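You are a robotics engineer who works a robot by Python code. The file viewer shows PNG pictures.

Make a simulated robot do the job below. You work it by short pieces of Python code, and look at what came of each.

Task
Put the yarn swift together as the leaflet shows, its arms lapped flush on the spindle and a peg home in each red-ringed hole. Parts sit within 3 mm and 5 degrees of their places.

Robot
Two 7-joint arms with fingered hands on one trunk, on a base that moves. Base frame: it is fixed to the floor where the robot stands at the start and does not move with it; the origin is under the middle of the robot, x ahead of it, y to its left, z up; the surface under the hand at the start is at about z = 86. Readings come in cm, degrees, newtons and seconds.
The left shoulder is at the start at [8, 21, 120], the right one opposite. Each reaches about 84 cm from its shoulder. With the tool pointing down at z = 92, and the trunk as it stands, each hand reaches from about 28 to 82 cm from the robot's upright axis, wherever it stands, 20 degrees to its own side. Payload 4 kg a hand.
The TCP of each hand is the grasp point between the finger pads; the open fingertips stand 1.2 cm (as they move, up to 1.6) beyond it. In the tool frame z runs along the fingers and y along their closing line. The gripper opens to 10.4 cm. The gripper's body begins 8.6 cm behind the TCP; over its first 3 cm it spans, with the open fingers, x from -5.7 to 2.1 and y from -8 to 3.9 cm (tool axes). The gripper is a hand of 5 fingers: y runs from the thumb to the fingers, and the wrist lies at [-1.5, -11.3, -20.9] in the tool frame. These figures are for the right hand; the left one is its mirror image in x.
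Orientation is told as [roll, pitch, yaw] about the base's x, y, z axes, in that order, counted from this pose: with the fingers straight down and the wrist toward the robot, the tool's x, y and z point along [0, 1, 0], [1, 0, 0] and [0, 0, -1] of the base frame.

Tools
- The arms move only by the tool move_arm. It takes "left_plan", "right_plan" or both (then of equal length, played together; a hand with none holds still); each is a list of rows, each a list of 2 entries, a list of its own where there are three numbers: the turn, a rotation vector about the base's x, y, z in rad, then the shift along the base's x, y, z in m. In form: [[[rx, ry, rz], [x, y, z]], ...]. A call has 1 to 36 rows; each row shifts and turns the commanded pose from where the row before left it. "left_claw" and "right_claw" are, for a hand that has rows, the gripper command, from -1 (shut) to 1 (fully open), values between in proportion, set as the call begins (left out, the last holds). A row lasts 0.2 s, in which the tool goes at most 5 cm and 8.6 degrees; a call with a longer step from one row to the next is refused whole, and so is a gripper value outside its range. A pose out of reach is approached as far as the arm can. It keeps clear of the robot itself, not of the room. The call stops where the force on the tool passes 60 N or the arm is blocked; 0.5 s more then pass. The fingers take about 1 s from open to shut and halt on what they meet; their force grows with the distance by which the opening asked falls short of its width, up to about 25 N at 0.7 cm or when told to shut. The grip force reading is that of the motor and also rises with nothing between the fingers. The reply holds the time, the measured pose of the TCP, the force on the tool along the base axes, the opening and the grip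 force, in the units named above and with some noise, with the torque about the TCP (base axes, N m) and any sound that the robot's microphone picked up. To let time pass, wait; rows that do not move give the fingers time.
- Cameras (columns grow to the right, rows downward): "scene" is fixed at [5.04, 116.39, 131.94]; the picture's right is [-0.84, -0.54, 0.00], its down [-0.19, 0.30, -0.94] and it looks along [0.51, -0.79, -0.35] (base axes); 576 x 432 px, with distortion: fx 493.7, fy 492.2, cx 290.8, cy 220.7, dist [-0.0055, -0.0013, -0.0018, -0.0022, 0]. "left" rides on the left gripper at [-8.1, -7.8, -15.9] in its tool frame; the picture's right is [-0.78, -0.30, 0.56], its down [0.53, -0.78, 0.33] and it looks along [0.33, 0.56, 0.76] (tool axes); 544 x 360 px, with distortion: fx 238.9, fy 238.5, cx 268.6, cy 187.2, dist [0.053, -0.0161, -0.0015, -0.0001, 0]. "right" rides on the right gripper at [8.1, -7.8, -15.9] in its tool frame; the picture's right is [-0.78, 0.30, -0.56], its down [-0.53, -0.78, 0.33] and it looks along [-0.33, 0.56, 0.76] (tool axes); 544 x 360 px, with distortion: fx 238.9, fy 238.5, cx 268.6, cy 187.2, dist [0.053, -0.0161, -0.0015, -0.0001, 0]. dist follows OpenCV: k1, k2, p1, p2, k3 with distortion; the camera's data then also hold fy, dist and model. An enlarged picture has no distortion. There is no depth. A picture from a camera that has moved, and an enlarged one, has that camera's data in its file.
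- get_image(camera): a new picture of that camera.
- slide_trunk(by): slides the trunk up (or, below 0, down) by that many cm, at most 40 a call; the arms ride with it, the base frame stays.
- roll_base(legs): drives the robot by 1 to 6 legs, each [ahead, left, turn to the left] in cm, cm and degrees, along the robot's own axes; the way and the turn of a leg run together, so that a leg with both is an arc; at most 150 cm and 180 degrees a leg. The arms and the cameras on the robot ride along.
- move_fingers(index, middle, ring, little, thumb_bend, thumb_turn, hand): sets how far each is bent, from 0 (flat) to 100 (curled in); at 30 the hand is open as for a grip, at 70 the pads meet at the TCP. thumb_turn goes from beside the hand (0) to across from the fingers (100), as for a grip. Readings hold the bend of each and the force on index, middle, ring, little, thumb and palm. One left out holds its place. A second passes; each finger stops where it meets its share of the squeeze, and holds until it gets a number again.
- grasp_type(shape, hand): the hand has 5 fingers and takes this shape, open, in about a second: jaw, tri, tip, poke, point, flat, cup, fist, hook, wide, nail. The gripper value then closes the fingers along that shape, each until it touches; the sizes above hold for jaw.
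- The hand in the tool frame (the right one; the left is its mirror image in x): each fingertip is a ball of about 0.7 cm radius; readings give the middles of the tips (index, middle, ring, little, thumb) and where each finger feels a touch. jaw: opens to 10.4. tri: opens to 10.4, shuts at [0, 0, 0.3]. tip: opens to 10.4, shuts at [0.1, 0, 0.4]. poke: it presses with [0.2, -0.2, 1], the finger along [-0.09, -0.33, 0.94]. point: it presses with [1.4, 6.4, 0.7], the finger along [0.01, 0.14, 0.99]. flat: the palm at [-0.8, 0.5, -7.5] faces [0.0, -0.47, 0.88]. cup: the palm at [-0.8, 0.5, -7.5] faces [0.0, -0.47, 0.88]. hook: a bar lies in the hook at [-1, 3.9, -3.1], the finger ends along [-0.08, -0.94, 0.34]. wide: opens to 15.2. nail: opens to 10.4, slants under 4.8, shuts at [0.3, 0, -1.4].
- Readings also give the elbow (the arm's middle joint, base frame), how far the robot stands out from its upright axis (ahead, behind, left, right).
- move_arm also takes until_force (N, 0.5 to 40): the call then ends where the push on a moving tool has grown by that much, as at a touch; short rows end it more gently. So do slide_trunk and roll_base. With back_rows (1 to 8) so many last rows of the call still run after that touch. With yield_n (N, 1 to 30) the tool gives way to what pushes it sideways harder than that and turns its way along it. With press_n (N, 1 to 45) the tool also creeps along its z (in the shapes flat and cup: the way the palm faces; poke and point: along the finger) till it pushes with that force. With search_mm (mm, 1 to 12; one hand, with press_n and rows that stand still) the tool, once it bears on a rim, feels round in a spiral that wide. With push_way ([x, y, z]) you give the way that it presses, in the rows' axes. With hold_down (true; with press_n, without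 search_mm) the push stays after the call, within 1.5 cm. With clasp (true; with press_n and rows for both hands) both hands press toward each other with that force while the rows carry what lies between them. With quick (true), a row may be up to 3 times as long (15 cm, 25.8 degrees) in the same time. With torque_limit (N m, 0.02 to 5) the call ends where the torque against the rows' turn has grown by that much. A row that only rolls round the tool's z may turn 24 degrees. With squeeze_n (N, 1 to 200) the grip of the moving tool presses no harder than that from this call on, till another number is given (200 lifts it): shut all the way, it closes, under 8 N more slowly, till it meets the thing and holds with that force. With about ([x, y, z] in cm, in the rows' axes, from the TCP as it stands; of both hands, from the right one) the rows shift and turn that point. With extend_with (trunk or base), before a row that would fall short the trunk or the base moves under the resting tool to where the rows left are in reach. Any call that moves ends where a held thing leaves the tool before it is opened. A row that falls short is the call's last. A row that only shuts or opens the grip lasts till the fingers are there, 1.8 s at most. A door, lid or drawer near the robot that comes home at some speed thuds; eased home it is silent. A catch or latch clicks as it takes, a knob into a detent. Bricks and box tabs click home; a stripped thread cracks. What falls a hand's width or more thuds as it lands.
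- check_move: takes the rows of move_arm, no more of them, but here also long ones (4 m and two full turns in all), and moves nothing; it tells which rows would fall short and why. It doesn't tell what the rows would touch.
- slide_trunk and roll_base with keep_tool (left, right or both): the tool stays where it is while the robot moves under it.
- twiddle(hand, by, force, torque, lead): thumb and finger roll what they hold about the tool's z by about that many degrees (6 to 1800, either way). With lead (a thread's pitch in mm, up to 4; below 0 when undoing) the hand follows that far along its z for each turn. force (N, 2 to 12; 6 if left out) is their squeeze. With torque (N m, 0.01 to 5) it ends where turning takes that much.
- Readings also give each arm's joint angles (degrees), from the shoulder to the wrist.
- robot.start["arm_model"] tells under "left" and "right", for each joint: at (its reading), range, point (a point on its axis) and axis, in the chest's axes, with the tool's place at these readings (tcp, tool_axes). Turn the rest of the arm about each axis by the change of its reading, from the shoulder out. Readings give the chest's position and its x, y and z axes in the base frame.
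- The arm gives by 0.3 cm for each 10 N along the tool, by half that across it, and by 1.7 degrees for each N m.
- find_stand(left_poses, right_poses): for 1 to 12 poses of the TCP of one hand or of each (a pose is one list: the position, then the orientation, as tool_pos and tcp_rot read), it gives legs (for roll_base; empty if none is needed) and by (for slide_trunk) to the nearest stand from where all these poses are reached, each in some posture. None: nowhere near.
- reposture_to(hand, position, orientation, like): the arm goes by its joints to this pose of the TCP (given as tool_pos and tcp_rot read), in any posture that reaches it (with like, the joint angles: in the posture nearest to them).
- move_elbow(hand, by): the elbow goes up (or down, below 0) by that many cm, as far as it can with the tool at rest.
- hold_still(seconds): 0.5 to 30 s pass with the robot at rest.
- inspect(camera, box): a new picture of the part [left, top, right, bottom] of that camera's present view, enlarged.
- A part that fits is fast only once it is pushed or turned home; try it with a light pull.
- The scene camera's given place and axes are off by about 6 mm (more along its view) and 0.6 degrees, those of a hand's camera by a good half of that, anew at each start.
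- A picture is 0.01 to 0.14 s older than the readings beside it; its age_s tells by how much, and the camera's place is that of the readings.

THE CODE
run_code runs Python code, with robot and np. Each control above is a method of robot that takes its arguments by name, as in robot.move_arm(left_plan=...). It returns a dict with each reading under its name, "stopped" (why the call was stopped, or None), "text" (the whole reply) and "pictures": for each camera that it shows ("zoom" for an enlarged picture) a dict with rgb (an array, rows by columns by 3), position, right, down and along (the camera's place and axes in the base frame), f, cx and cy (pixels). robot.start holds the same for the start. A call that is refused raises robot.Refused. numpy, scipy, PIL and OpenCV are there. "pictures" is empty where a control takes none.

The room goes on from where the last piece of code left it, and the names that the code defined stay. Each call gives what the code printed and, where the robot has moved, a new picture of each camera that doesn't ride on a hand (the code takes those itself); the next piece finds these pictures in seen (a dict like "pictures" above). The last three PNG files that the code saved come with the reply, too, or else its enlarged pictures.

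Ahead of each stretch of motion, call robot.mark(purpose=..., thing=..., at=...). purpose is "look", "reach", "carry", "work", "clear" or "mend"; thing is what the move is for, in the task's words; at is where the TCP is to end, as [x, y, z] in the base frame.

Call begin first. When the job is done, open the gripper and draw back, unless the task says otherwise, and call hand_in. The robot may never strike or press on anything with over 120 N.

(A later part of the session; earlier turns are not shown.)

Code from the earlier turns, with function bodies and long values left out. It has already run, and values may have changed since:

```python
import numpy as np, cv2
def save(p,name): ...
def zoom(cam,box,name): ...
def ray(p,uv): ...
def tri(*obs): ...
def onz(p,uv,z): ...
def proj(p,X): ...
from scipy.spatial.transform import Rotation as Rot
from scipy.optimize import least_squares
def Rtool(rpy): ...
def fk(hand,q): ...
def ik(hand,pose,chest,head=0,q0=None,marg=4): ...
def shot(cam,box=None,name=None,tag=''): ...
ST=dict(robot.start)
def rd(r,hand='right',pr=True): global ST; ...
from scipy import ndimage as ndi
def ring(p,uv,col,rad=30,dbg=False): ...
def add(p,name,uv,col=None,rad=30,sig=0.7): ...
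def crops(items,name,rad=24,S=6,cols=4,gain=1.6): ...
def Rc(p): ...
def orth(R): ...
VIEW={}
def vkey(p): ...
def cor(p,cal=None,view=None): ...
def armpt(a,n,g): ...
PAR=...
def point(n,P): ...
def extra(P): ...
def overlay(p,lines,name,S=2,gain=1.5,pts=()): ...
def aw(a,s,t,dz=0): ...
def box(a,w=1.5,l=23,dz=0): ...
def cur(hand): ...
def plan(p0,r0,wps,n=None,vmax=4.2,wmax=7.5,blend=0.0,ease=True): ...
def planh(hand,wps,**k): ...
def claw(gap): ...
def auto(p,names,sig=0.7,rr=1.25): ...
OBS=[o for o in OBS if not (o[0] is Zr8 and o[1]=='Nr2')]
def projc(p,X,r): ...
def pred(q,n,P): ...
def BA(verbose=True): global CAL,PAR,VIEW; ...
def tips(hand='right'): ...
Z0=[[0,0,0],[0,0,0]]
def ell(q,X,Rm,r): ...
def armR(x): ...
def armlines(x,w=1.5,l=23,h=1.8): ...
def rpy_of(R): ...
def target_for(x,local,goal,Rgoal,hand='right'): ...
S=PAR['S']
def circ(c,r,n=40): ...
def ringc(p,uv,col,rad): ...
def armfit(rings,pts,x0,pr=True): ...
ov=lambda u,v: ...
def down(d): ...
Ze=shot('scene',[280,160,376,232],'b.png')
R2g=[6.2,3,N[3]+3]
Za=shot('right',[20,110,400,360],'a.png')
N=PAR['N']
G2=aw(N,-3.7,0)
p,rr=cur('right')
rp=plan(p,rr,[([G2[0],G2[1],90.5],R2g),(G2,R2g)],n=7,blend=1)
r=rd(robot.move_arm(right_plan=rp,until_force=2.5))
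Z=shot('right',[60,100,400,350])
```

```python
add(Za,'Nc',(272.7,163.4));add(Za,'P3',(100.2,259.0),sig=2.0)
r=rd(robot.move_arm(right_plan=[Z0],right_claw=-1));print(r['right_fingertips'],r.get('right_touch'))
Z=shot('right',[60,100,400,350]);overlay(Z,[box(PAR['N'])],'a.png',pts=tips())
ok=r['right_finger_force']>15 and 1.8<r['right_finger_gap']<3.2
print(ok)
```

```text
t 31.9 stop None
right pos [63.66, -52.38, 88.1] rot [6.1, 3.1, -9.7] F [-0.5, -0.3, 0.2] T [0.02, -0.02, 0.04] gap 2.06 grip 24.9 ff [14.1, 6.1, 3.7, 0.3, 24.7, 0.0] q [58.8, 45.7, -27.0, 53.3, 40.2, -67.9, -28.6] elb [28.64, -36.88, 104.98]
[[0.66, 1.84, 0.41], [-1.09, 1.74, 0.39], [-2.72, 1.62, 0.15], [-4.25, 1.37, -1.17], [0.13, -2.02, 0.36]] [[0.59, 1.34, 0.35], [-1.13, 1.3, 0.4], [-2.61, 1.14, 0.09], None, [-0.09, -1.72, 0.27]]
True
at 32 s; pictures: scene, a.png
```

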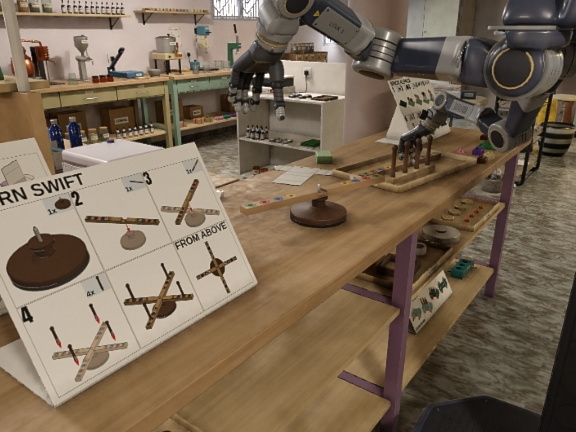

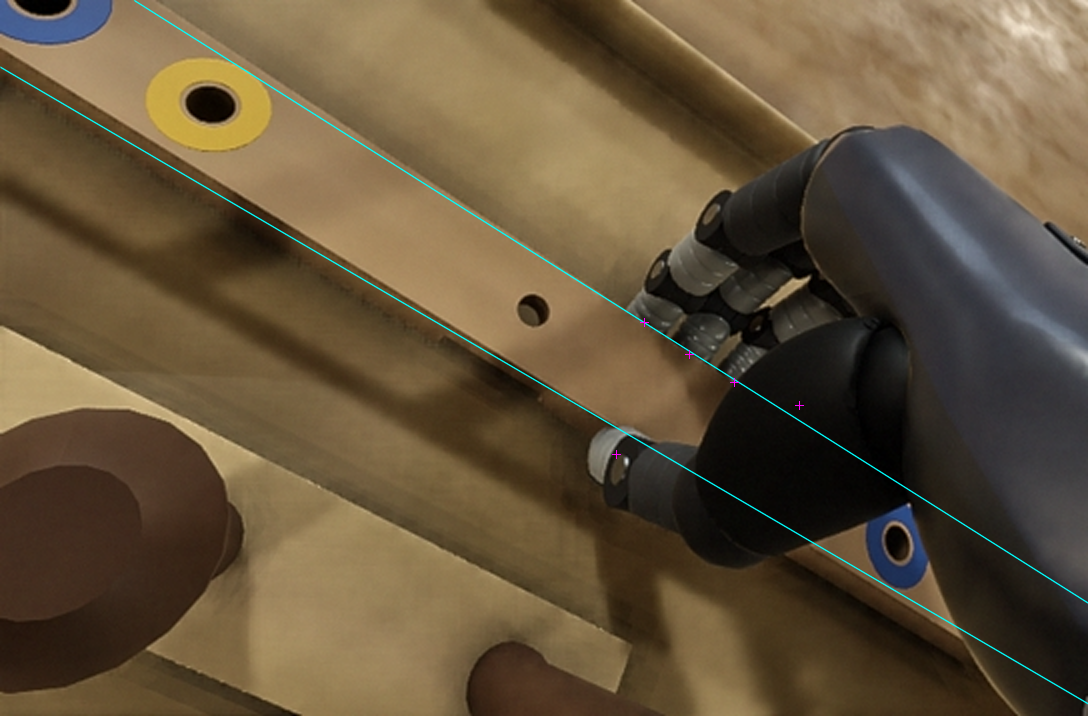

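```python
robot.mark(purpose='carry',thing='upper arm (notch down)',at=[69.,8.7,93.6])
p,rr=cur('right')
rp=plan(p,rr,[(p+[0.3,0,5],rr),(p+[1.5,0.5,15.5],rr)],n=8,blend=2)
r=rd(robot.move_arm(right_plan=rp));print(r['right_fingertips'],r.get('right_touch'))
Za=shot('right',[0,60,290,290],'a.png');Zb2=shot('scene',[335,80,465,180],'b.png');Zs6=shot('scene',[235,140,395,260],'c.png');Zc=shot('left',[340,0,544,200])
```

```text
t 34.1 stop None
right pos [65.13, -52.05, 103.59] rot [6.0, 3.2, -9.8] F [0.1, 0.8, -1.2] T [-0.09, 0.02, 0.02] gap 2.03 grip 25.5 ff [14.0, 6.6, 4.4, 0.4, 25.3, 0.0] q [57.3, 59.5, -25.5, 61.2, 41.4, -85.7, -17.2] elb [31.7, -40.24, 110.53]
[[0.49, 1.84, 0.37], [-1.16, 1.68, 0.42], [-2.77, 1.53, 0.01], [-4.25, 1.37, -1.17], [0.13, -2.02, 0.36]] [[0.41, 1.4, 0.32], [-1.08, 1.29, 0.4], [-2.8, 1.07, 0.05], [-4.16, 0.9, -0.92], [-0.04, -1.6, 0.29]]
at 34 s; pictures: scene, a.png, b.png, c.png
```

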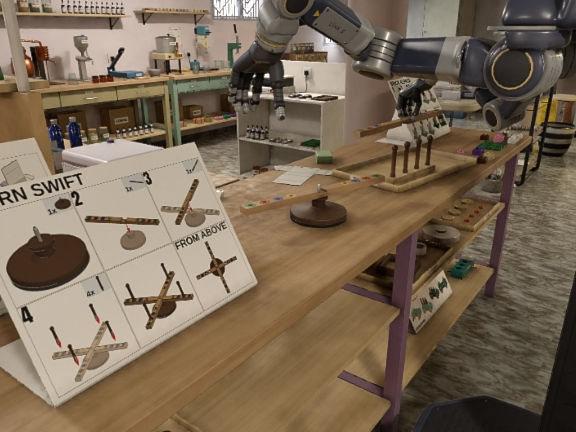

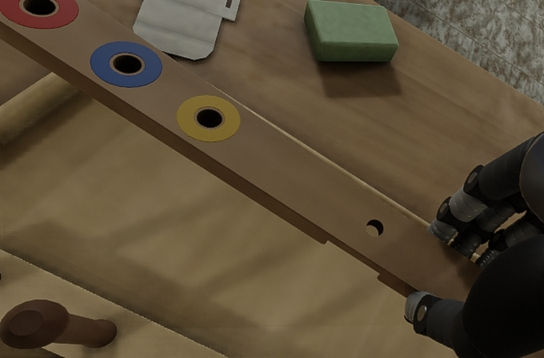

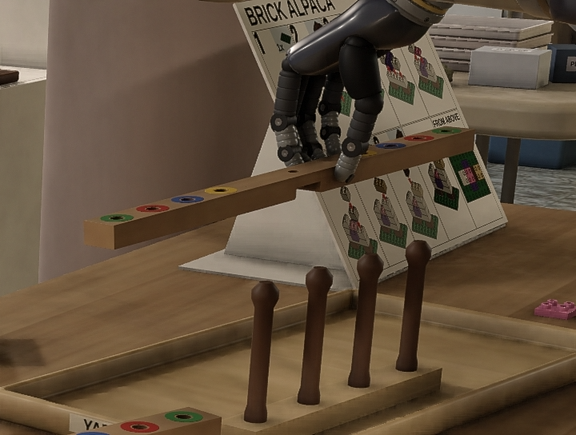

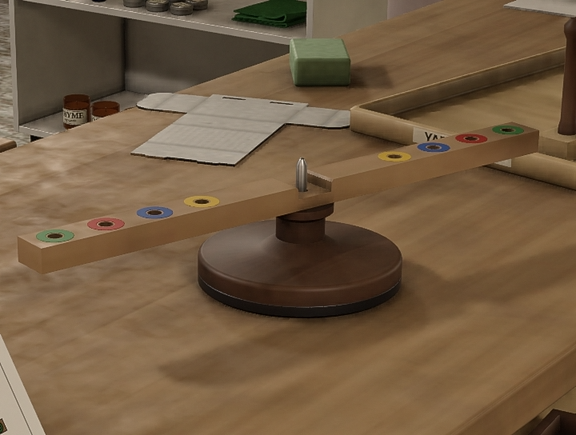

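```python
xl=armfit([(Zs6,'g',(55,236)),(Zs6,'r',(106,224)),(Zs6,'b',(155,212)),(Zs6,'y',(202,201)),(Zs6,'y2',(395,156)),(Zs6,'b2',(433,147)),(Zs6,'r2',(471,138)),(Zs6,'g2',(508,129)),(Zc,'g',(153,331)),(Zc,'r',(187,307)),(Zc,'b',(223,281)),(Zc,'y',(262,253))],[],np.array([S[0],S[1],S[2]+1.8,0,0,-19]))
xu=armfit([(Za,'b',(125,63)),(Za,'y',(209,118)),(Zb2,'g',(117,217)),(Zb2,'r',(152,208)),(Zb2,'b',(187,199)),(Zb2,'y',(220,190)),(Zb2,'g2',(447,130)),(Zb2,'r2',(419,138)),(Zb2,'b2',(390,145))],[(Za,(0,0,0),(374.5,227.5)),(Zb2,(0,0,0),(292,171))],np.array([66,-48.3,103.9,0,0,-14]))
S=PAR['S']
pt,rt=target_for(xu,(0,0,0),[S[0],S[1],S[3]+2.9],armR([0,0,0,0,0,xl[5]+90]));print(pt,rt)
p,rr=cur('right')
mid=lambda a:(Rot.from_euler('xyz',rr,degrees=True)*Rot.from_rotvec(a*(Rot.from_euler('xyz',rr,degrees=True).inv()*Rot.from_euler('xyz',rt,degrees=True)).as_rotvec())).as_euler('xyz',degrees=True)
rp=plan(p,rr,[([67,-35,104],mid(.12)),([69,-5,103],mid(.85)),([pt[0],pt[1],101],rt),(pt,rt)],vmax=3.8,wmax=7,blend=4)
print(len(rp),robot.check_move(right_plan=rp)['text'])
ch=np.array(ST['chest position'])
qq,e,pts=ik('right',list(pt)+list(rt),ch,q0=[-5,48,-50,83,30,-90,0]);print(qq.round(),e,pts.round())
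print(ST['left_elbow'],ST['left_tool_pos'])
```

```text
arm pos [65.4   9.86 93.87] tilt,roll,yaw [  0.05  -1.07 -20.25] sd [0.03 0.05 0.03 0.09 0.55 0.11] cost 18.0 60
arm pos [ 66.32 -48.43 103.56] tilt,roll,yaw [ -3.02   0.91 -16.17] sd [0.02 0.02 0.02 0.09 0.68 0.11] cost 91.2 49
  off scene b2 [ -5.3  18.  -15.1   3.4 -32.9]
  pts [ 0.5  0.1  1.  -0.3]
[68.91989443  8.48115509 98.06933989] [ 8.90026209  1.9590221  76.27516719]
20 every row is in reach
right fingertips at the last pose, as now bent (base frame): [[68.8, 10.5, 97.7], [70.3, 10.0, 97.5], [71.9, 9.4, 97.6], [73.5, 8.9, 98.5], [68.3, 6.6, 97.9]]
[ -7.  64. -30.  40.  59. -82. -47.] 0.0005948113174059186 [[ 19. -19. 134.]
 [ 19. -19. 127.]
 [ 27. -18. 123.]
 [ 45. -17. 112.]
 [ 53. -12. 116.]
 [ 71.  -3. 119.]
 [ 71.   1. 113.]]
[47.96, 16.36, 127.85] [61.97, 37.99, 117.87]
at 34 s; pictures: scene
```

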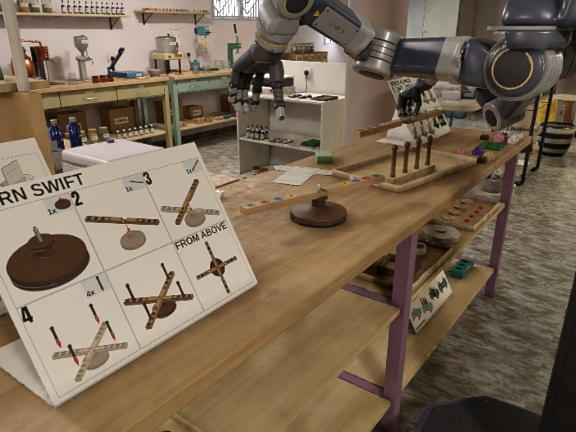

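```python
r=rd(robot.move_arm(right_plan=rp));print(r['right_fingertips'],r.get('right_touch'))
Za=shot('right',[0,60,290,290],'a.png');Zb2=shot('scene',[230,130,410,265],'b.png');Zc=shot('left',[340,0,544,200],'c.png')
```

```text
t 39.2 stop None
right pos [68.91, 8.3, 98.06] rot [8.9, 1.8, 76.3] F [-0.8, 0.0, -1.2] T [-0.02, -0.08, -0.01] gap 1.95 grip 25.6 ff [13.6, 6.2, 4.7, 2.3, 25.1, 0.0] q [-3.8, 64.8, -38.7, 41.9, 65.9, -79.9, -44.7] elb [45.58, -18.4, 112.65]
[[0.75, 1.8, 0.38], [-1.1, 1.82, 0.41], [-2.74, 1.67, 0.11], [-4.3, 1.31, -1.13], [-0.14, -2.13, 0.3]] [[0.78, 1.43, 0.45], [-0.98, 1.31, 0.39], [-2.7, 1.33, 0.17], [-4.31, 1.18, -0.76], [-0.16, -1.58, 0.23]]
at 39 s; pictures: scene, a.png, b.png, c.png
```

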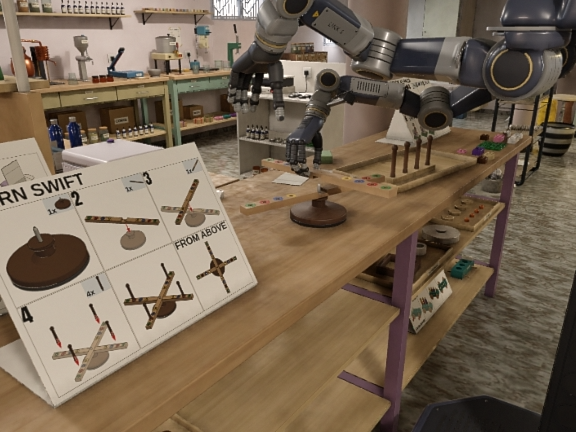

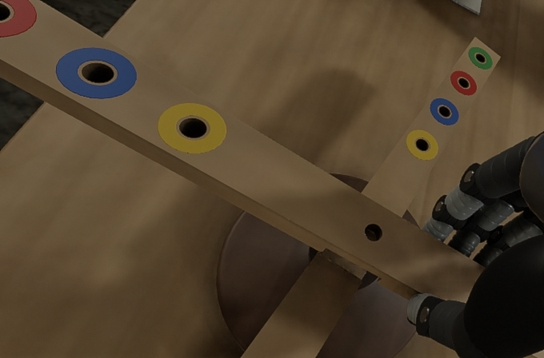

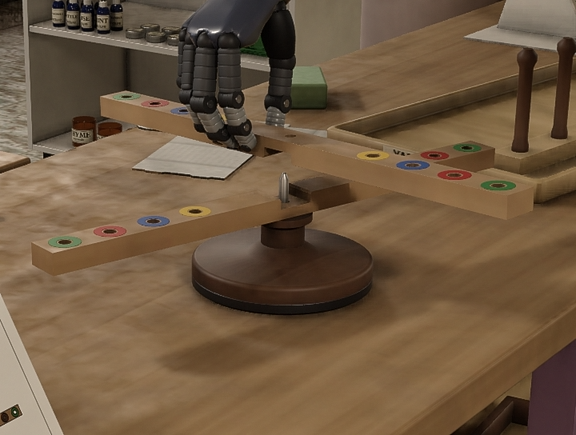

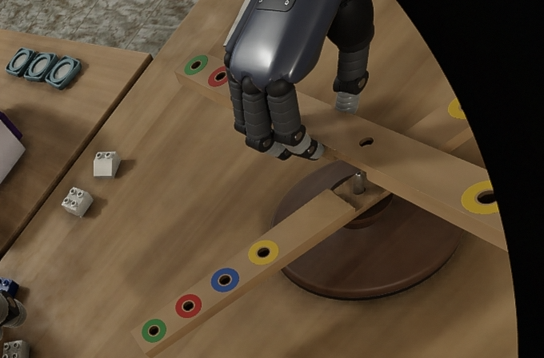

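```python
Zd=shot('right',[165,175,255,265]);Ze=shot('scene',[285,155,365,215]);Zf=shot('left',[410,50,500,140])
PAR['A']=xl.copy();PAR['B']=np.array([65.4,9.9,98.2,-2,0,70.])
_point=point
def point(n,P):
    if n[0] in 'AB':
        x=P[n[0]];s={'g':21,'r':17,'b':13,'y':9,'c':0}[n[1]]*(-1 if n.endswith('2') else 1)
        return x[:3]+armR(x)@[0,s,0]
    return _point(n,P)
_extra=extra
def extra(P):
    r=_extra(P)+[(P['g'][0]-9)/0.01,(P['g'][1]-4)/0.005]
    if 'A' in P: r+=[P['A'][4]/0.1,P['A'][3]/0.1,(P['A'][0]-P['S'][0])/0.04,(P['A'][1]-P['S'][1])/0.04,(P['A'][2]-P['S'][2]-1.8)/0.05]
    if 'B' in P: r+=[P['B'][4]/1.0]
    return r
def addr(p,n,uv,sig=0.8):
    q=cor(p);X=point(n,PAR);rad=int(2.0*p['f']/((X-q['position'])@q['along']))+4
    c,M=ringc(p,uv,n[1],rad)
    if np.linalg.norm(c-uv)>3: print('far',n,uv,c.round(1))
    OBS.append((p,n,c,sig))
for n,uv in dict(Bb=(96,73),By=(192,128),Ag=(480,57),Ar=(463,83),Ab=(444,111),Ay=(422,145)).items(): addr(Za,n,uv)
for n,uv in dict(Bg=(498,185),Br=(455,175),Bb=(413,165),By=(372,155),Bg2=(126,96),Br2=(154,103),Ag=(64,242),Ar=(110,231),Ab=(153,221),Ay=(195,211),Ag2=(466,148)).items(): addr(Zb2,n,uv)
for n,uv in dict(Ag=(154,330),Ar=(188,306),Ab=(225,280),Ay=(263,252),Bg2=(196,65)).items(): addr(Zc,n,uv)
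BA(False)
crops([(Zd,proj(cor(Zd),point('Bc',PAR))),(Ze,proj(cor(Ze),point('Bc',PAR))),(Zf,proj(cor(Zf),point('Bc',PAR))),(Ze,proj(cor(Ze),point('Stip',PAR))),(Zf,proj(cor(Zf),point('Stip',PAR)))],'a.png',rad=30,S=6,cols=3)
print(PAR['A'].round(2),PAR['B'].round(2),PAR['S'].round(2))
```

```text
[ 6.537e+01  1.007e+01  9.387e+01  2.000e-02 -0.000e+00 -2.046e+01] [65.31  9.34 98.31  1.97 -0.   74.27] [65.38 10.06 92.06 95.31]
at 39 s; pictures: a.png
```

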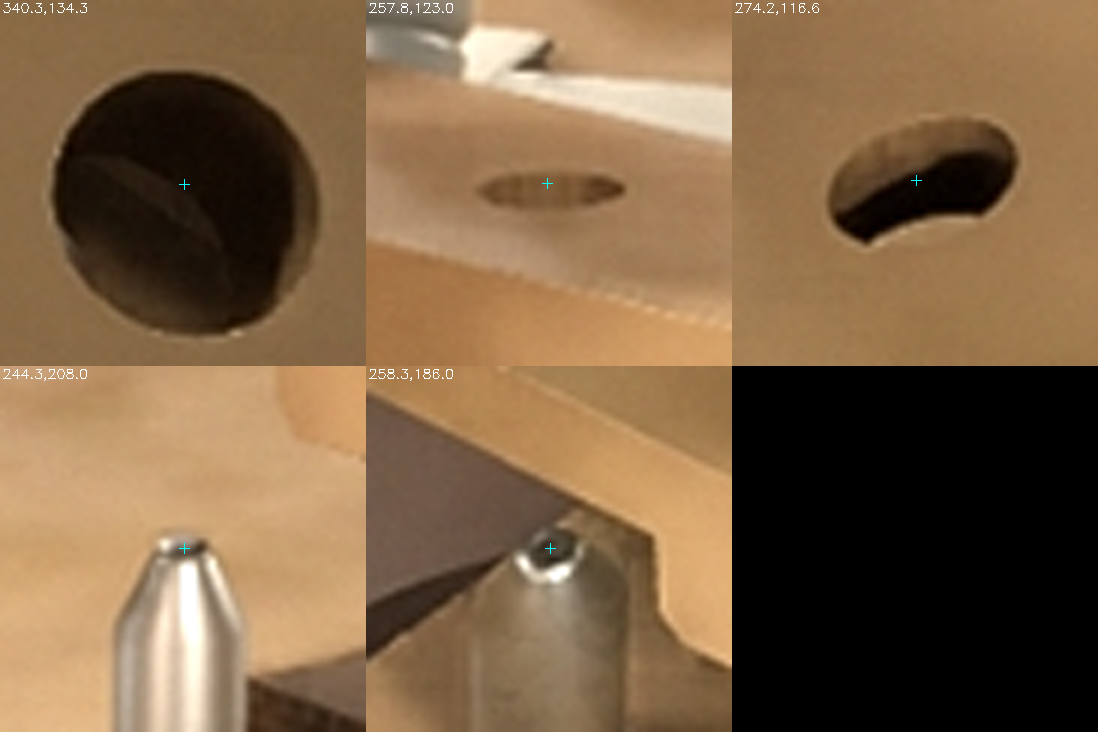

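```python
add(Zd,'Bc',(340.5,137.5),sig=1.5);add(Ze,'Bc',(258.5,124.2),sig=1);add(Zf,'Bc',(275.4,117.5),sig=1.2);add(Ze,'Stip',(244,207.7),sig=1);add(Zf,'Stip',(258.3,186.8),sig=1.2)
BA()
rgB=[(Za,'b',(96,73)),(Za,'y',(192,128)),(Zb2,'g',(498,185)),(Zb2,'r',(455,175)),(Zb2,'b',(413,165)),(Zb2,'y',(372,155)),(Zb2,'g2',(126,96)),(Zb2,'r2',(154,103)),(Zc,'g2',(196,65))]
xu=armfit(rgB,[(Zd,(0,0,0),(340.5,137.5)),(Ze,(0,0,0),(258.5,124.2)),(Zf,(0,0,0),(275.4,117.5))],PAR['B'])
Zg=shot('scene',[335,165,405,205]);
xu2=armfit([(Zg,n,None) for n in 'grby']+rgB[:2]+rgB[6:],[(Zd,(0,0,0),(340.5,137.5)),(Ze,(0,0,0),(258.5,124.2)),(Zf,(0,0,0),(275.4,117.5))],xu)
overlay(Zg,armlines(xu2),'a.png');overlay(Za,armlines(xu2)+armlines(PAR['A']),'b.png')
```

```text
cost 38.4 n 161
scene [-0.05 -0.48 -0.59 -0.5  -0.14  0.01] [0.17 0.23 0.25 0.09 0.07 0.1 ]
left [ 0.14 -0.15  0.17  0.02 -0.03 -0.06] [0.15 0.13 0.16 0.14 0.16 0.09]
right [-0.12 -0.13  0.08  0.18 -0.3  -0.06] [0.1  0.1  0.16 0.09 0.09 0.09]
F [ 70.3  -49.33  88.28 -15.16] [0.08 0.07 0.2  0.11]
N [ 64.4  -48.65  88.28 -12.71] [0.08 0.06 0.2  0.09]
g [9.   4.   0.92] [0.01 0.   0.07]
S [65.39 10.06 92.05 95.31] [0.06 0.07 0.19 0.19]
P [ 60.82 -29.83  59.27 -36.67  57.71 -43.49  56.17 -50.3   98.63] [0.08 0.07 0.08 0.07 0.08 0.07 0.1  0.13 0.19]
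A [ 6.538e+01  1.006e+01  9.387e+01  2.000e-02  0.000e+00 -2.043e+01] [0.07 0.07 0.19 0.08 0.1  0.16]
B [65.32  9.32 98.28  2.04  0.   74.2 ] [0.06 0.07 0.19 0.14 1.   0.14]
left [ 51.36  34.32 133.72] [ 0.01 -0.01  0.    0.01  0.02 -0.  ]
left [ 51.4  -10.72 130.34] [-0.    0.   -0.03  0.01  0.01  0.02]
left [ 51.44  33.86 133.72] [ 0.    0.02  0.01 -0.02 -0.    0.02]
left [ 62.36  -8.57 137.34] [-0.   -0.02  0.03  0.01 -0.03 -0.04]
right [ 34.66 -32.69 122.53] [-0.01  0.02 -0.01  0.   -0.01  0.01]
right [ 45.53 -30.74 129.58] [-0.05 -0.05  0.02  0.04 -0.05 -0.  ]
right [ 57.75 -44.9  109.48] [ 0.    0.01  0.03 -0.01 -0.    0.  ]
right [ 61.84   2.54 115.23] [-0.01  0.01  0.01 -0.01  0.   -0.01]
right [ 63.59 -42.36 109.27] [ 0.06  0.   -0.05 -0.02  0.04 -0.  ]
arm pos [65.32  9.31 98.27] tilt,roll,yaw [ 2.04  1.66 74.17] sd [0.01 0.01 0.02 0.09 0.59 0.09] cost 10.7 51
  pts [-0.3 -0.6 -0.5 -0.7 -0.7 -0.5]
arm pos [65.31  9.31 98.27] tilt,roll,yaw [ 1.99  1.05 74.24] sd [0.01 0.01 0.02 0.06 0.28 0.07] cost 11.0 51
  pts [-0.7 -0.7 -0.4 -0.6 -0.5 -0.4]
at 39 s; pictures: a.png, b.png
```

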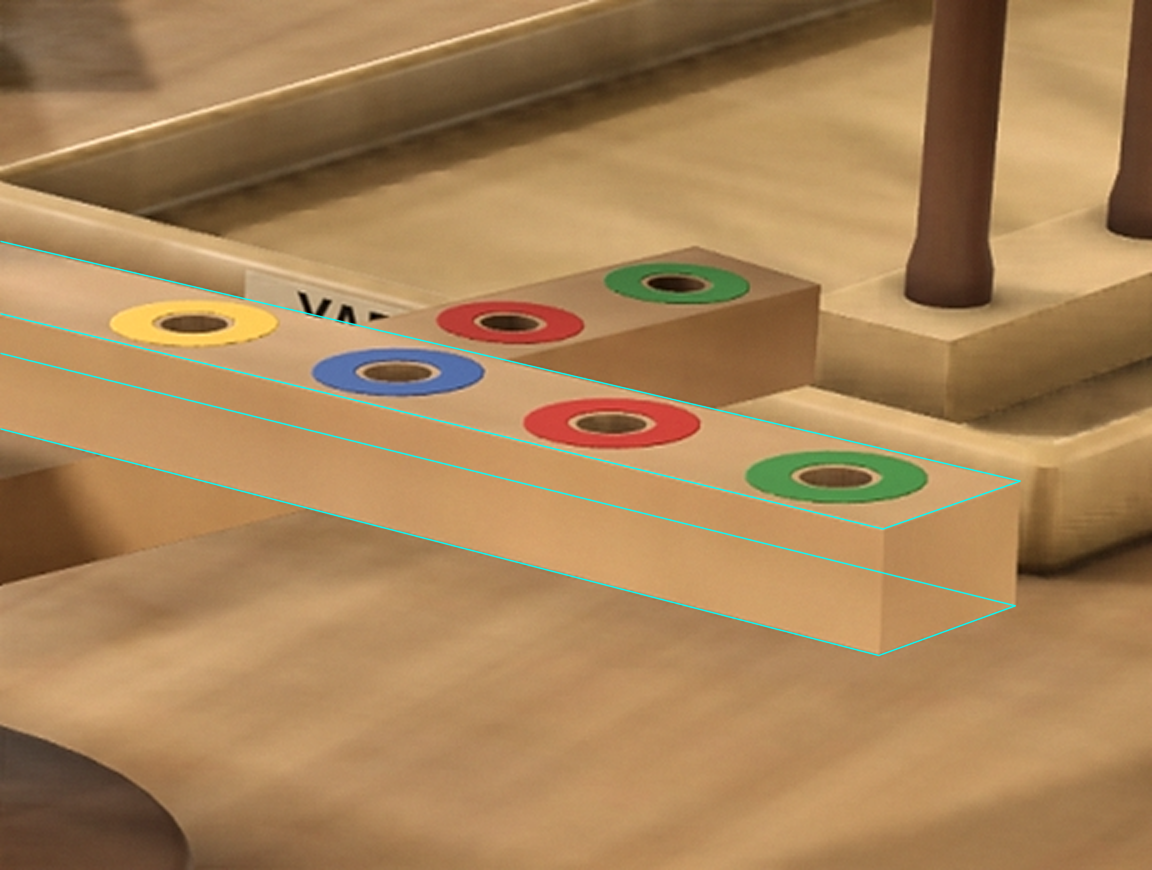

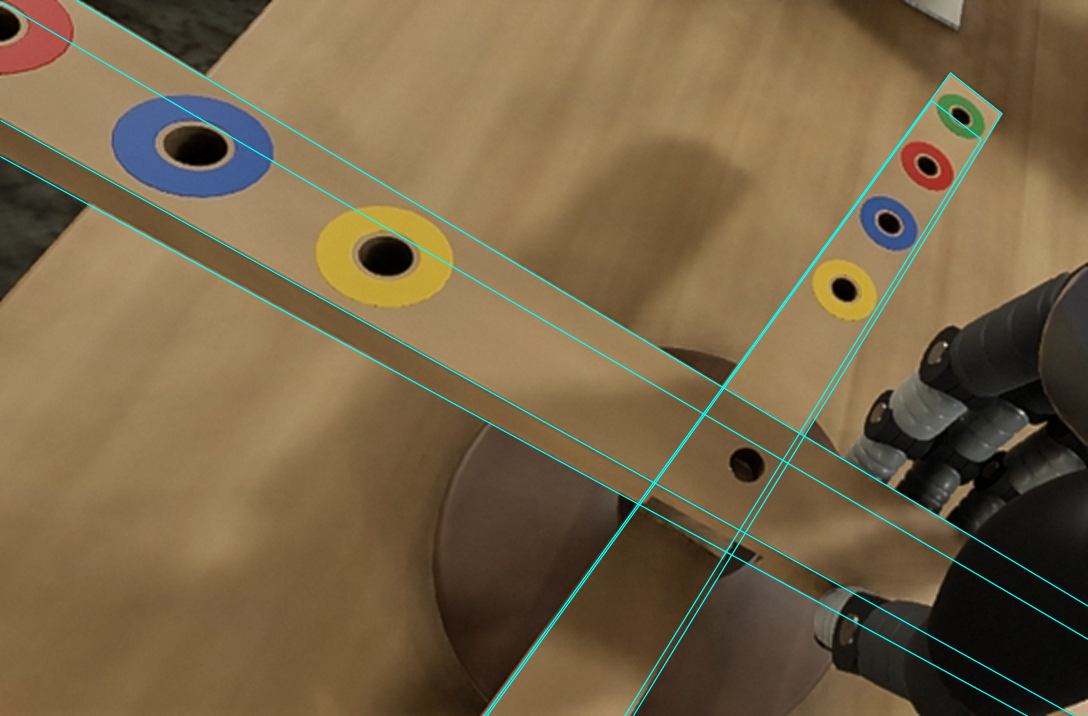

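```python
S=PAR['S'];A=PAR['A']
pt,rt=target_for(xu2,(0,0,0),[S[0],S[1],S[3]+1.3],armR([0,0,0,0,0,A[5]+90]));print(pt,rt)
p,rr=cur('right')
rp=plan(p,rr,[([pt[0],pt[1],pt[2]+0.5],rt),(pt,rt)],n=4,blend=0.3)
r=rd(robot.move_arm(right_plan=rp));print(r['right_fingertips'],r.get('right_touch'))
def measureB(x0):
    global Za,Zg,Zb2,Zd,Ze,Zf
    Za=shot('right',[0,60,290,290]);Zb2=shot('scene',[230,130,410,265]);Zg=shot('scene',[335,168,405,212]);Ze=shot('scene',[285,160,365,220]);Zf=shot('left',[410,50,500,140])
    x=armfit([(Zg,n,None) for n in 'grby']+[(Za,'b',None),(Za,'y',None),(Zb2,'g2',None),(Zb2,'r2',None)],[],x0)
    return x
xu=measureB(np.array([S[0],S[1],S[3]+1.3,0,0,A[5]+90]))
xl=armfit([(Za,n,None) for n in 'grby']+[(Zb2,n,None) for n in 'grby'],[],A)
overlay(Ze,[circ(xu[:3],.42)],'a.png',pts=[S[[0,1,3]]]);overlay(Za,armlines(xu),'b.png')
```

```text
[68.90032458  8.75782312 96.52746697] [ 6.8697224   0.82477606 71.56739827]
t 40.5 stop None
right pos [68.79, 9.0, 96.66] rot [7.1, 0.9, 71.7] F [0.0, 0.7, -1.4] T [-0.02, -0.06, 0.02] gap 1.95 grip 25.1 ff [14.0, 5.9, 3.8, 1.6, 24.3, 0.1] q [-2.4, 61.2, -41.2, 46.7, 63.9, -74.6, -39.4] elb [44.44, -19.0, 111.48]
[[0.75, 1.8, 0.38], [-1.1, 1.82, 0.41], [-2.77, 1.64, -0.02], [-4.3, 1.31, -1.13], [-0.02, -2.05, 0.36]] [[0.82, 1.42, 0.43], [-1.01, 1.31, 0.39], [-2.79, 1.19, 0.0], [-4.32, 1.08, -0.65], [-0.01, -1.56, 0.3]]
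arm pos [65.28 10.39 96.64] tilt,roll,yaw [ 0.31  0.22 68.6 ] sd [0.02 0.03 0.02 0.08 0.3  0.12] cost 41.4 40
  off right b [-4.1  0.2  1.3 -0.2  0.2]
  off right y [-3.8  0.3  1.4 -0.   0.3]
  off scene r2 [-3.2 -0.2 -8.8 -2.1 -0.9]
arm pos [65.34 10.18 93.99] tilt,roll,yaw [ -0.15  -0.75 -20.44] sd [0.09 0.05 0.09 0.32 0.7  0.38] cost 9.0 40
at 40 s; pictures: scene, a.png, b.png
```

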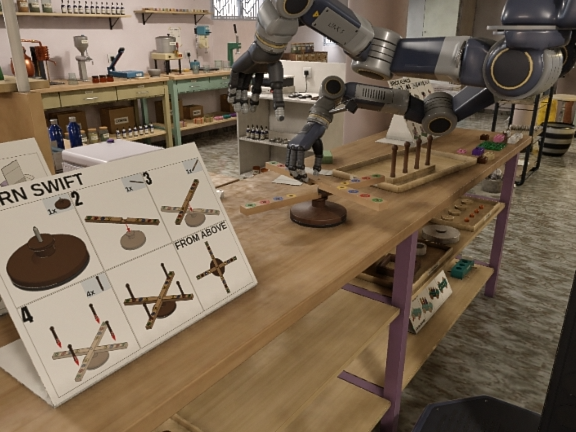

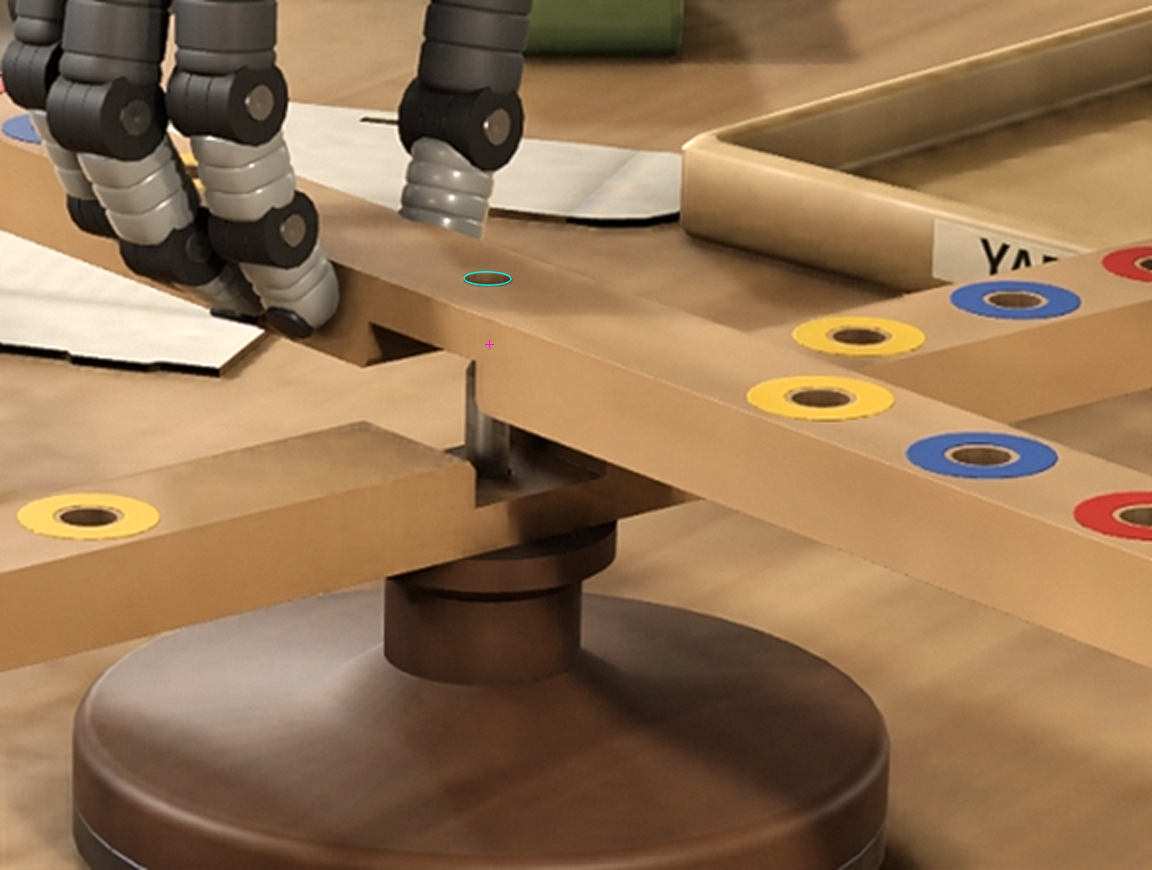

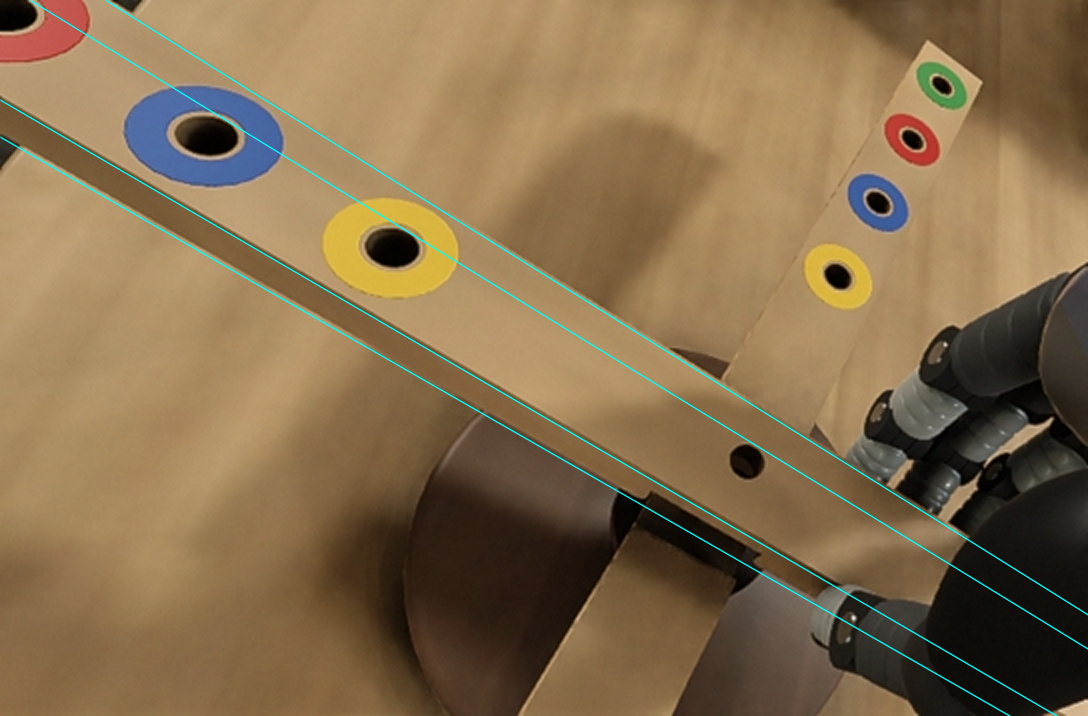

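```python
def blob(p,uv,rad,frac=0.5):
    im=np.asarray(p['rgb']).astype(float).sum(2);u,v=int(round(uv[0])),int(round(uv[1]))
    x0,y0=max(u-rad,0),max(v-rad,0);sub=cv2.resize(im[y0:v+rad+1,x0:u+rad+1],None,fx=4,fy=4,interpolation=cv2.INTER_CUBIC)
    lo=np.percentile(sub,2);bg=np.median(sub);m=sub<lo+(bg-lo)*frac
    lab,n=ndi.label(m);k=lab==1+np.argmax(ndi.sum(m,lab,range(1,n+1)))
    cs,_=cv2.findContours(k.astype(np.uint8),cv2.RETR_EXTERNAL,cv2.CHAIN_APPROX_NONE)
    (cx,cy),(a,b),ang=cv2.fitEllipse(max(cs,key=len));return np.array([(cx+.5)/4-.5+x0,(cy+.5)/4-.5+y0])
def localize(obs):
    """obs: (pic, world point of a ring, colour); all pictures from one camera pose"""
    data=[]
    for p,X,col in obs:
        q=cor(p);uv=proj(q,X);rad=int(2.0*p['f']/((X-q['position'])@q['along']))+4
        data.append((p,X,ringc(p,uv,col,rad)[0]))
    k=vkey(obs[0][0])
    def f(v): return np.r_[np.concatenate([(projc(cor(p,None,{k:v}),X,1.25)-c)/0.6 for p,X,c in data]),v/np.array([.1,.1,.1,.08,.08,.08])]
    s=least_squares(f,np.zeros(6),loss='cauchy',f_scale=2);VIEW[k]=s.x;print('view',k[0],s.x.round(2),'res',s.fun[:-6].round(1))
Zc=shot('left',[340,0,544,200])
localize([(Za,point('A'+c,PAR),c) for c in 'grby']);localize([(Zc,point('A'+c,PAR),c) for c in 'grby'])
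h1=blob(Za,(373.5,230.5),16,.7);h2=blob(Zf,proj(cor(Zf),xu[:3]),30,.8);print(h1,h2)
xu=armfit([(Zg,n,None) for n in 'grby']+[(Za,'b',None),(Za,'y',None),(Zb2,'g2',None),(Zc,'g2',None)],[(Za,(0,0,0),h1),(Ze,(0,0,0),ov(487.5,279))],xu)
crops([(Zf,proj(cor(Zf),xu[:3])),(Ze,proj(cor(Ze),xu[:3]))],'a.png',rad=30,cols=2)
print(S,A)
```

```text
view right [-0.04  0.13  0.02 -0.03 -0.01 -0.  ] res [-0.  -0.   0.1  0.  -0.2  0.1 -0.   0.2]
view left [ 0.03 -0.01 -0.01  0.01  0.01 -0.  ] res [ 0.1  0.   0.  -0.1  0.2 -0.  -0.1 -0. ]
[372.9985714  230.47201729] [256.84909439 170.19490051]
arm pos [65.35 10.28 96.6 ] tilt,roll,yaw [ 0.27  0.24 68.73] sd [0.02 0.02 0.02 0.07 0.3  0.08] cost 13.8 44
  pts [-0.4  0.3 -0.8 -0.6]
[65.3927569  10.06113509 92.05401999 95.30788895] [ 6.53821061e+01  1.00640937e+01  9.38671002e+01  2.42009767e-02
  6.17681400e-22 -2.04267409e+01]
at 40 s; pictures: a.png
```

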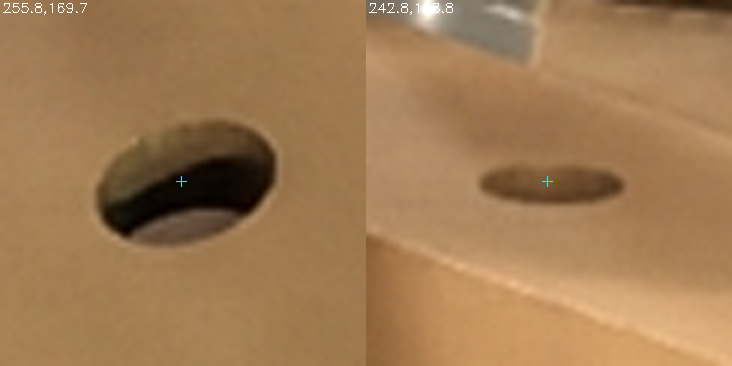

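```python
pt,rt=target_for(xu,(0,0,0),[S[0],S[1],xu[2]-0.15],armR([0,0,0,0,0,A[5]+90]))
p,rr=cur('right');print(pt-p,rt-rr)
rp=plan(p,rr,[(pt,rt)],n=2,ease=False)+[down(.25)]*10+[down(.15)]*2
r=rd(robot.move_arm(right_plan=rp,until_force=4))
Za=shot('right',[0,60,290,290],'a.png');Ze=shot('scene',[285,165,365,225],'b.png');Zf=shot('left',[410,50,500,140],'c.png')
```

```text
[ 0.05969005 -0.17147653 -0.13247281] [-0.28231637 -0.2249197   0.83578727]
t 43.5 stop None
right pos [68.9, 8.86, 93.75] rot [6.7, 0.5, 72.7] F [0.5, -0.6, 1.3] T [-0.07, -0.03, 0.04] gap 1.96 grip 24.9 ff [14.6, 6.2, 3.5, 0.8, 24.7, 0.0] q [-2.9, 59.1, -40.9, 44.3, 63.8, -72.0, -43.6] elb [43.85, -18.91, 110.32]
at 44 s; pictures: scene, a.png, b.png, c.png
```

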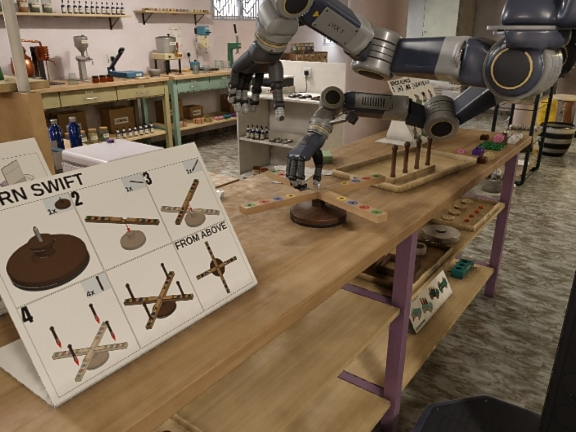

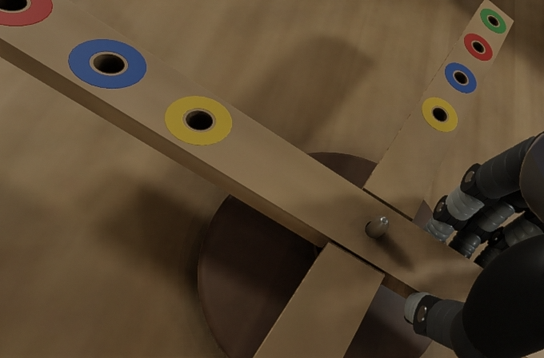

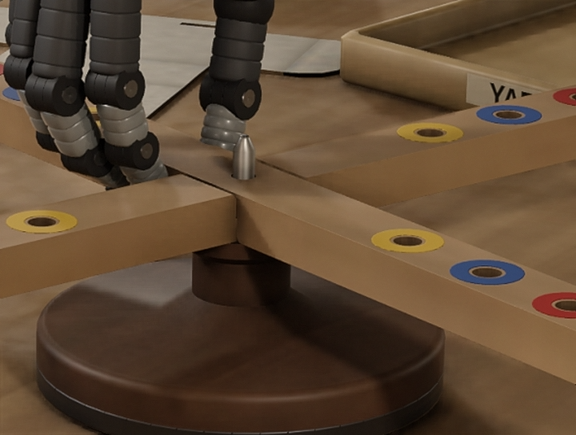

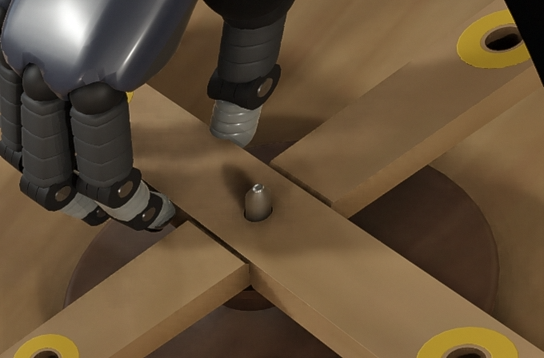

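```python
Zb2=shot('scene',[230,130,410,265]);Zg=shot('scene',[335,180,405,225])
xu=armfit([(Zg,n,None) for n in 'grby']+[(Za,'b',None),(Za,'y',None),(Zb2,'g2',None)],[],np.array([S[0],S[1],A[2],0,0,A[5]+90]))
assert abs(xu[2]-A[2])<0.2
p,rr=cur('right')
robot.mark(purpose='clear',thing='upper arm (notch down)',at=[float(p[0]),float(p[1]),101.])
r=rd(robot.move_arm(right_plan=[Z0],right_claw=claw(4.6)))
def peg(i): return point('P%d'%i,PAR)
RP=[0,0,15]
def pegTCP(i,z): 
    X=peg(i)-Rtool(RP)@np.array([-0.22,0,0]);X[2]=z;return X
robot.mark(purpose='reach',thing='first peg',at=[float(x) for x in pegTCP(1,95.0)])
p,rr=cur('right')
rp=plan(p,rr,[([p[0],p[1],101.5],rr),(pegTCP(1,105)+[1,5,0],RP),(pegTCP(1,101),RP)],vmax=4.3,blend=3)
print(len(rp))
r=rd(robot.move_arm(right_plan=rp));print(r['right_fingertips'])
Za=shot('right',[200,170,340,310]);overlay(Za,[circ(peg(1),.5)],'a.png',pts=tips());Zb2=shot('scene',[230,130,410,265],'b.png');Zs=shot('scene',[370,110,440,190]);overlay(Zs,[circ(peg(1),.5)],'c.png',pts=tips())
```

```text
arm pos [65.27 10.32 93.92] tilt,roll,yaw [-1.300e-01  5.000e-02  6.847e+01] sd [0.02 0.03 0.03 0.1  0.31 0.12] cost 7.3 35
t 44.9 stop None
right pos [68.87, 8.84, 93.7] rot [6.9, 0.6, 72.6] F [0.0, -1.1, 0.1] T [0.01, 0.01, -0.01] gap 4.49 grip 0.1 ff [0.1, 0.0, 0.0, 0.1, 0.1, 0.0] q [-2.9, 59.1, -40.9, 44.1, 63.8, -71.9, -43.7] elb [43.74, -18.86, 110.39]
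13
t 48.0 stop None
right pos [60.75, -29.85, 100.99] rot [0.0, 0.1, 15.0] F [-0.4, 0.4, 0.2] T [0.01, 0.01, 0.0] gap 4.48 grip 0.1 ff [0.1, 0.0, 0.0, 0.0, 0.0, 0.0] q [54.3, 36.4, -37.2, 101.4, 39.0, -93.2, -15.5] elb [27.55, -33.35, 101.82]
[[0.65, 3.0, 0.31], [-1.08, 2.99, 0.41], [-2.84, 2.99, -0.01], [-4.3, 3.18, -1.22], [0.07, -3.1, 0.33]]
at 48 s; pictures: scene, a.png, b.png, c.png
```

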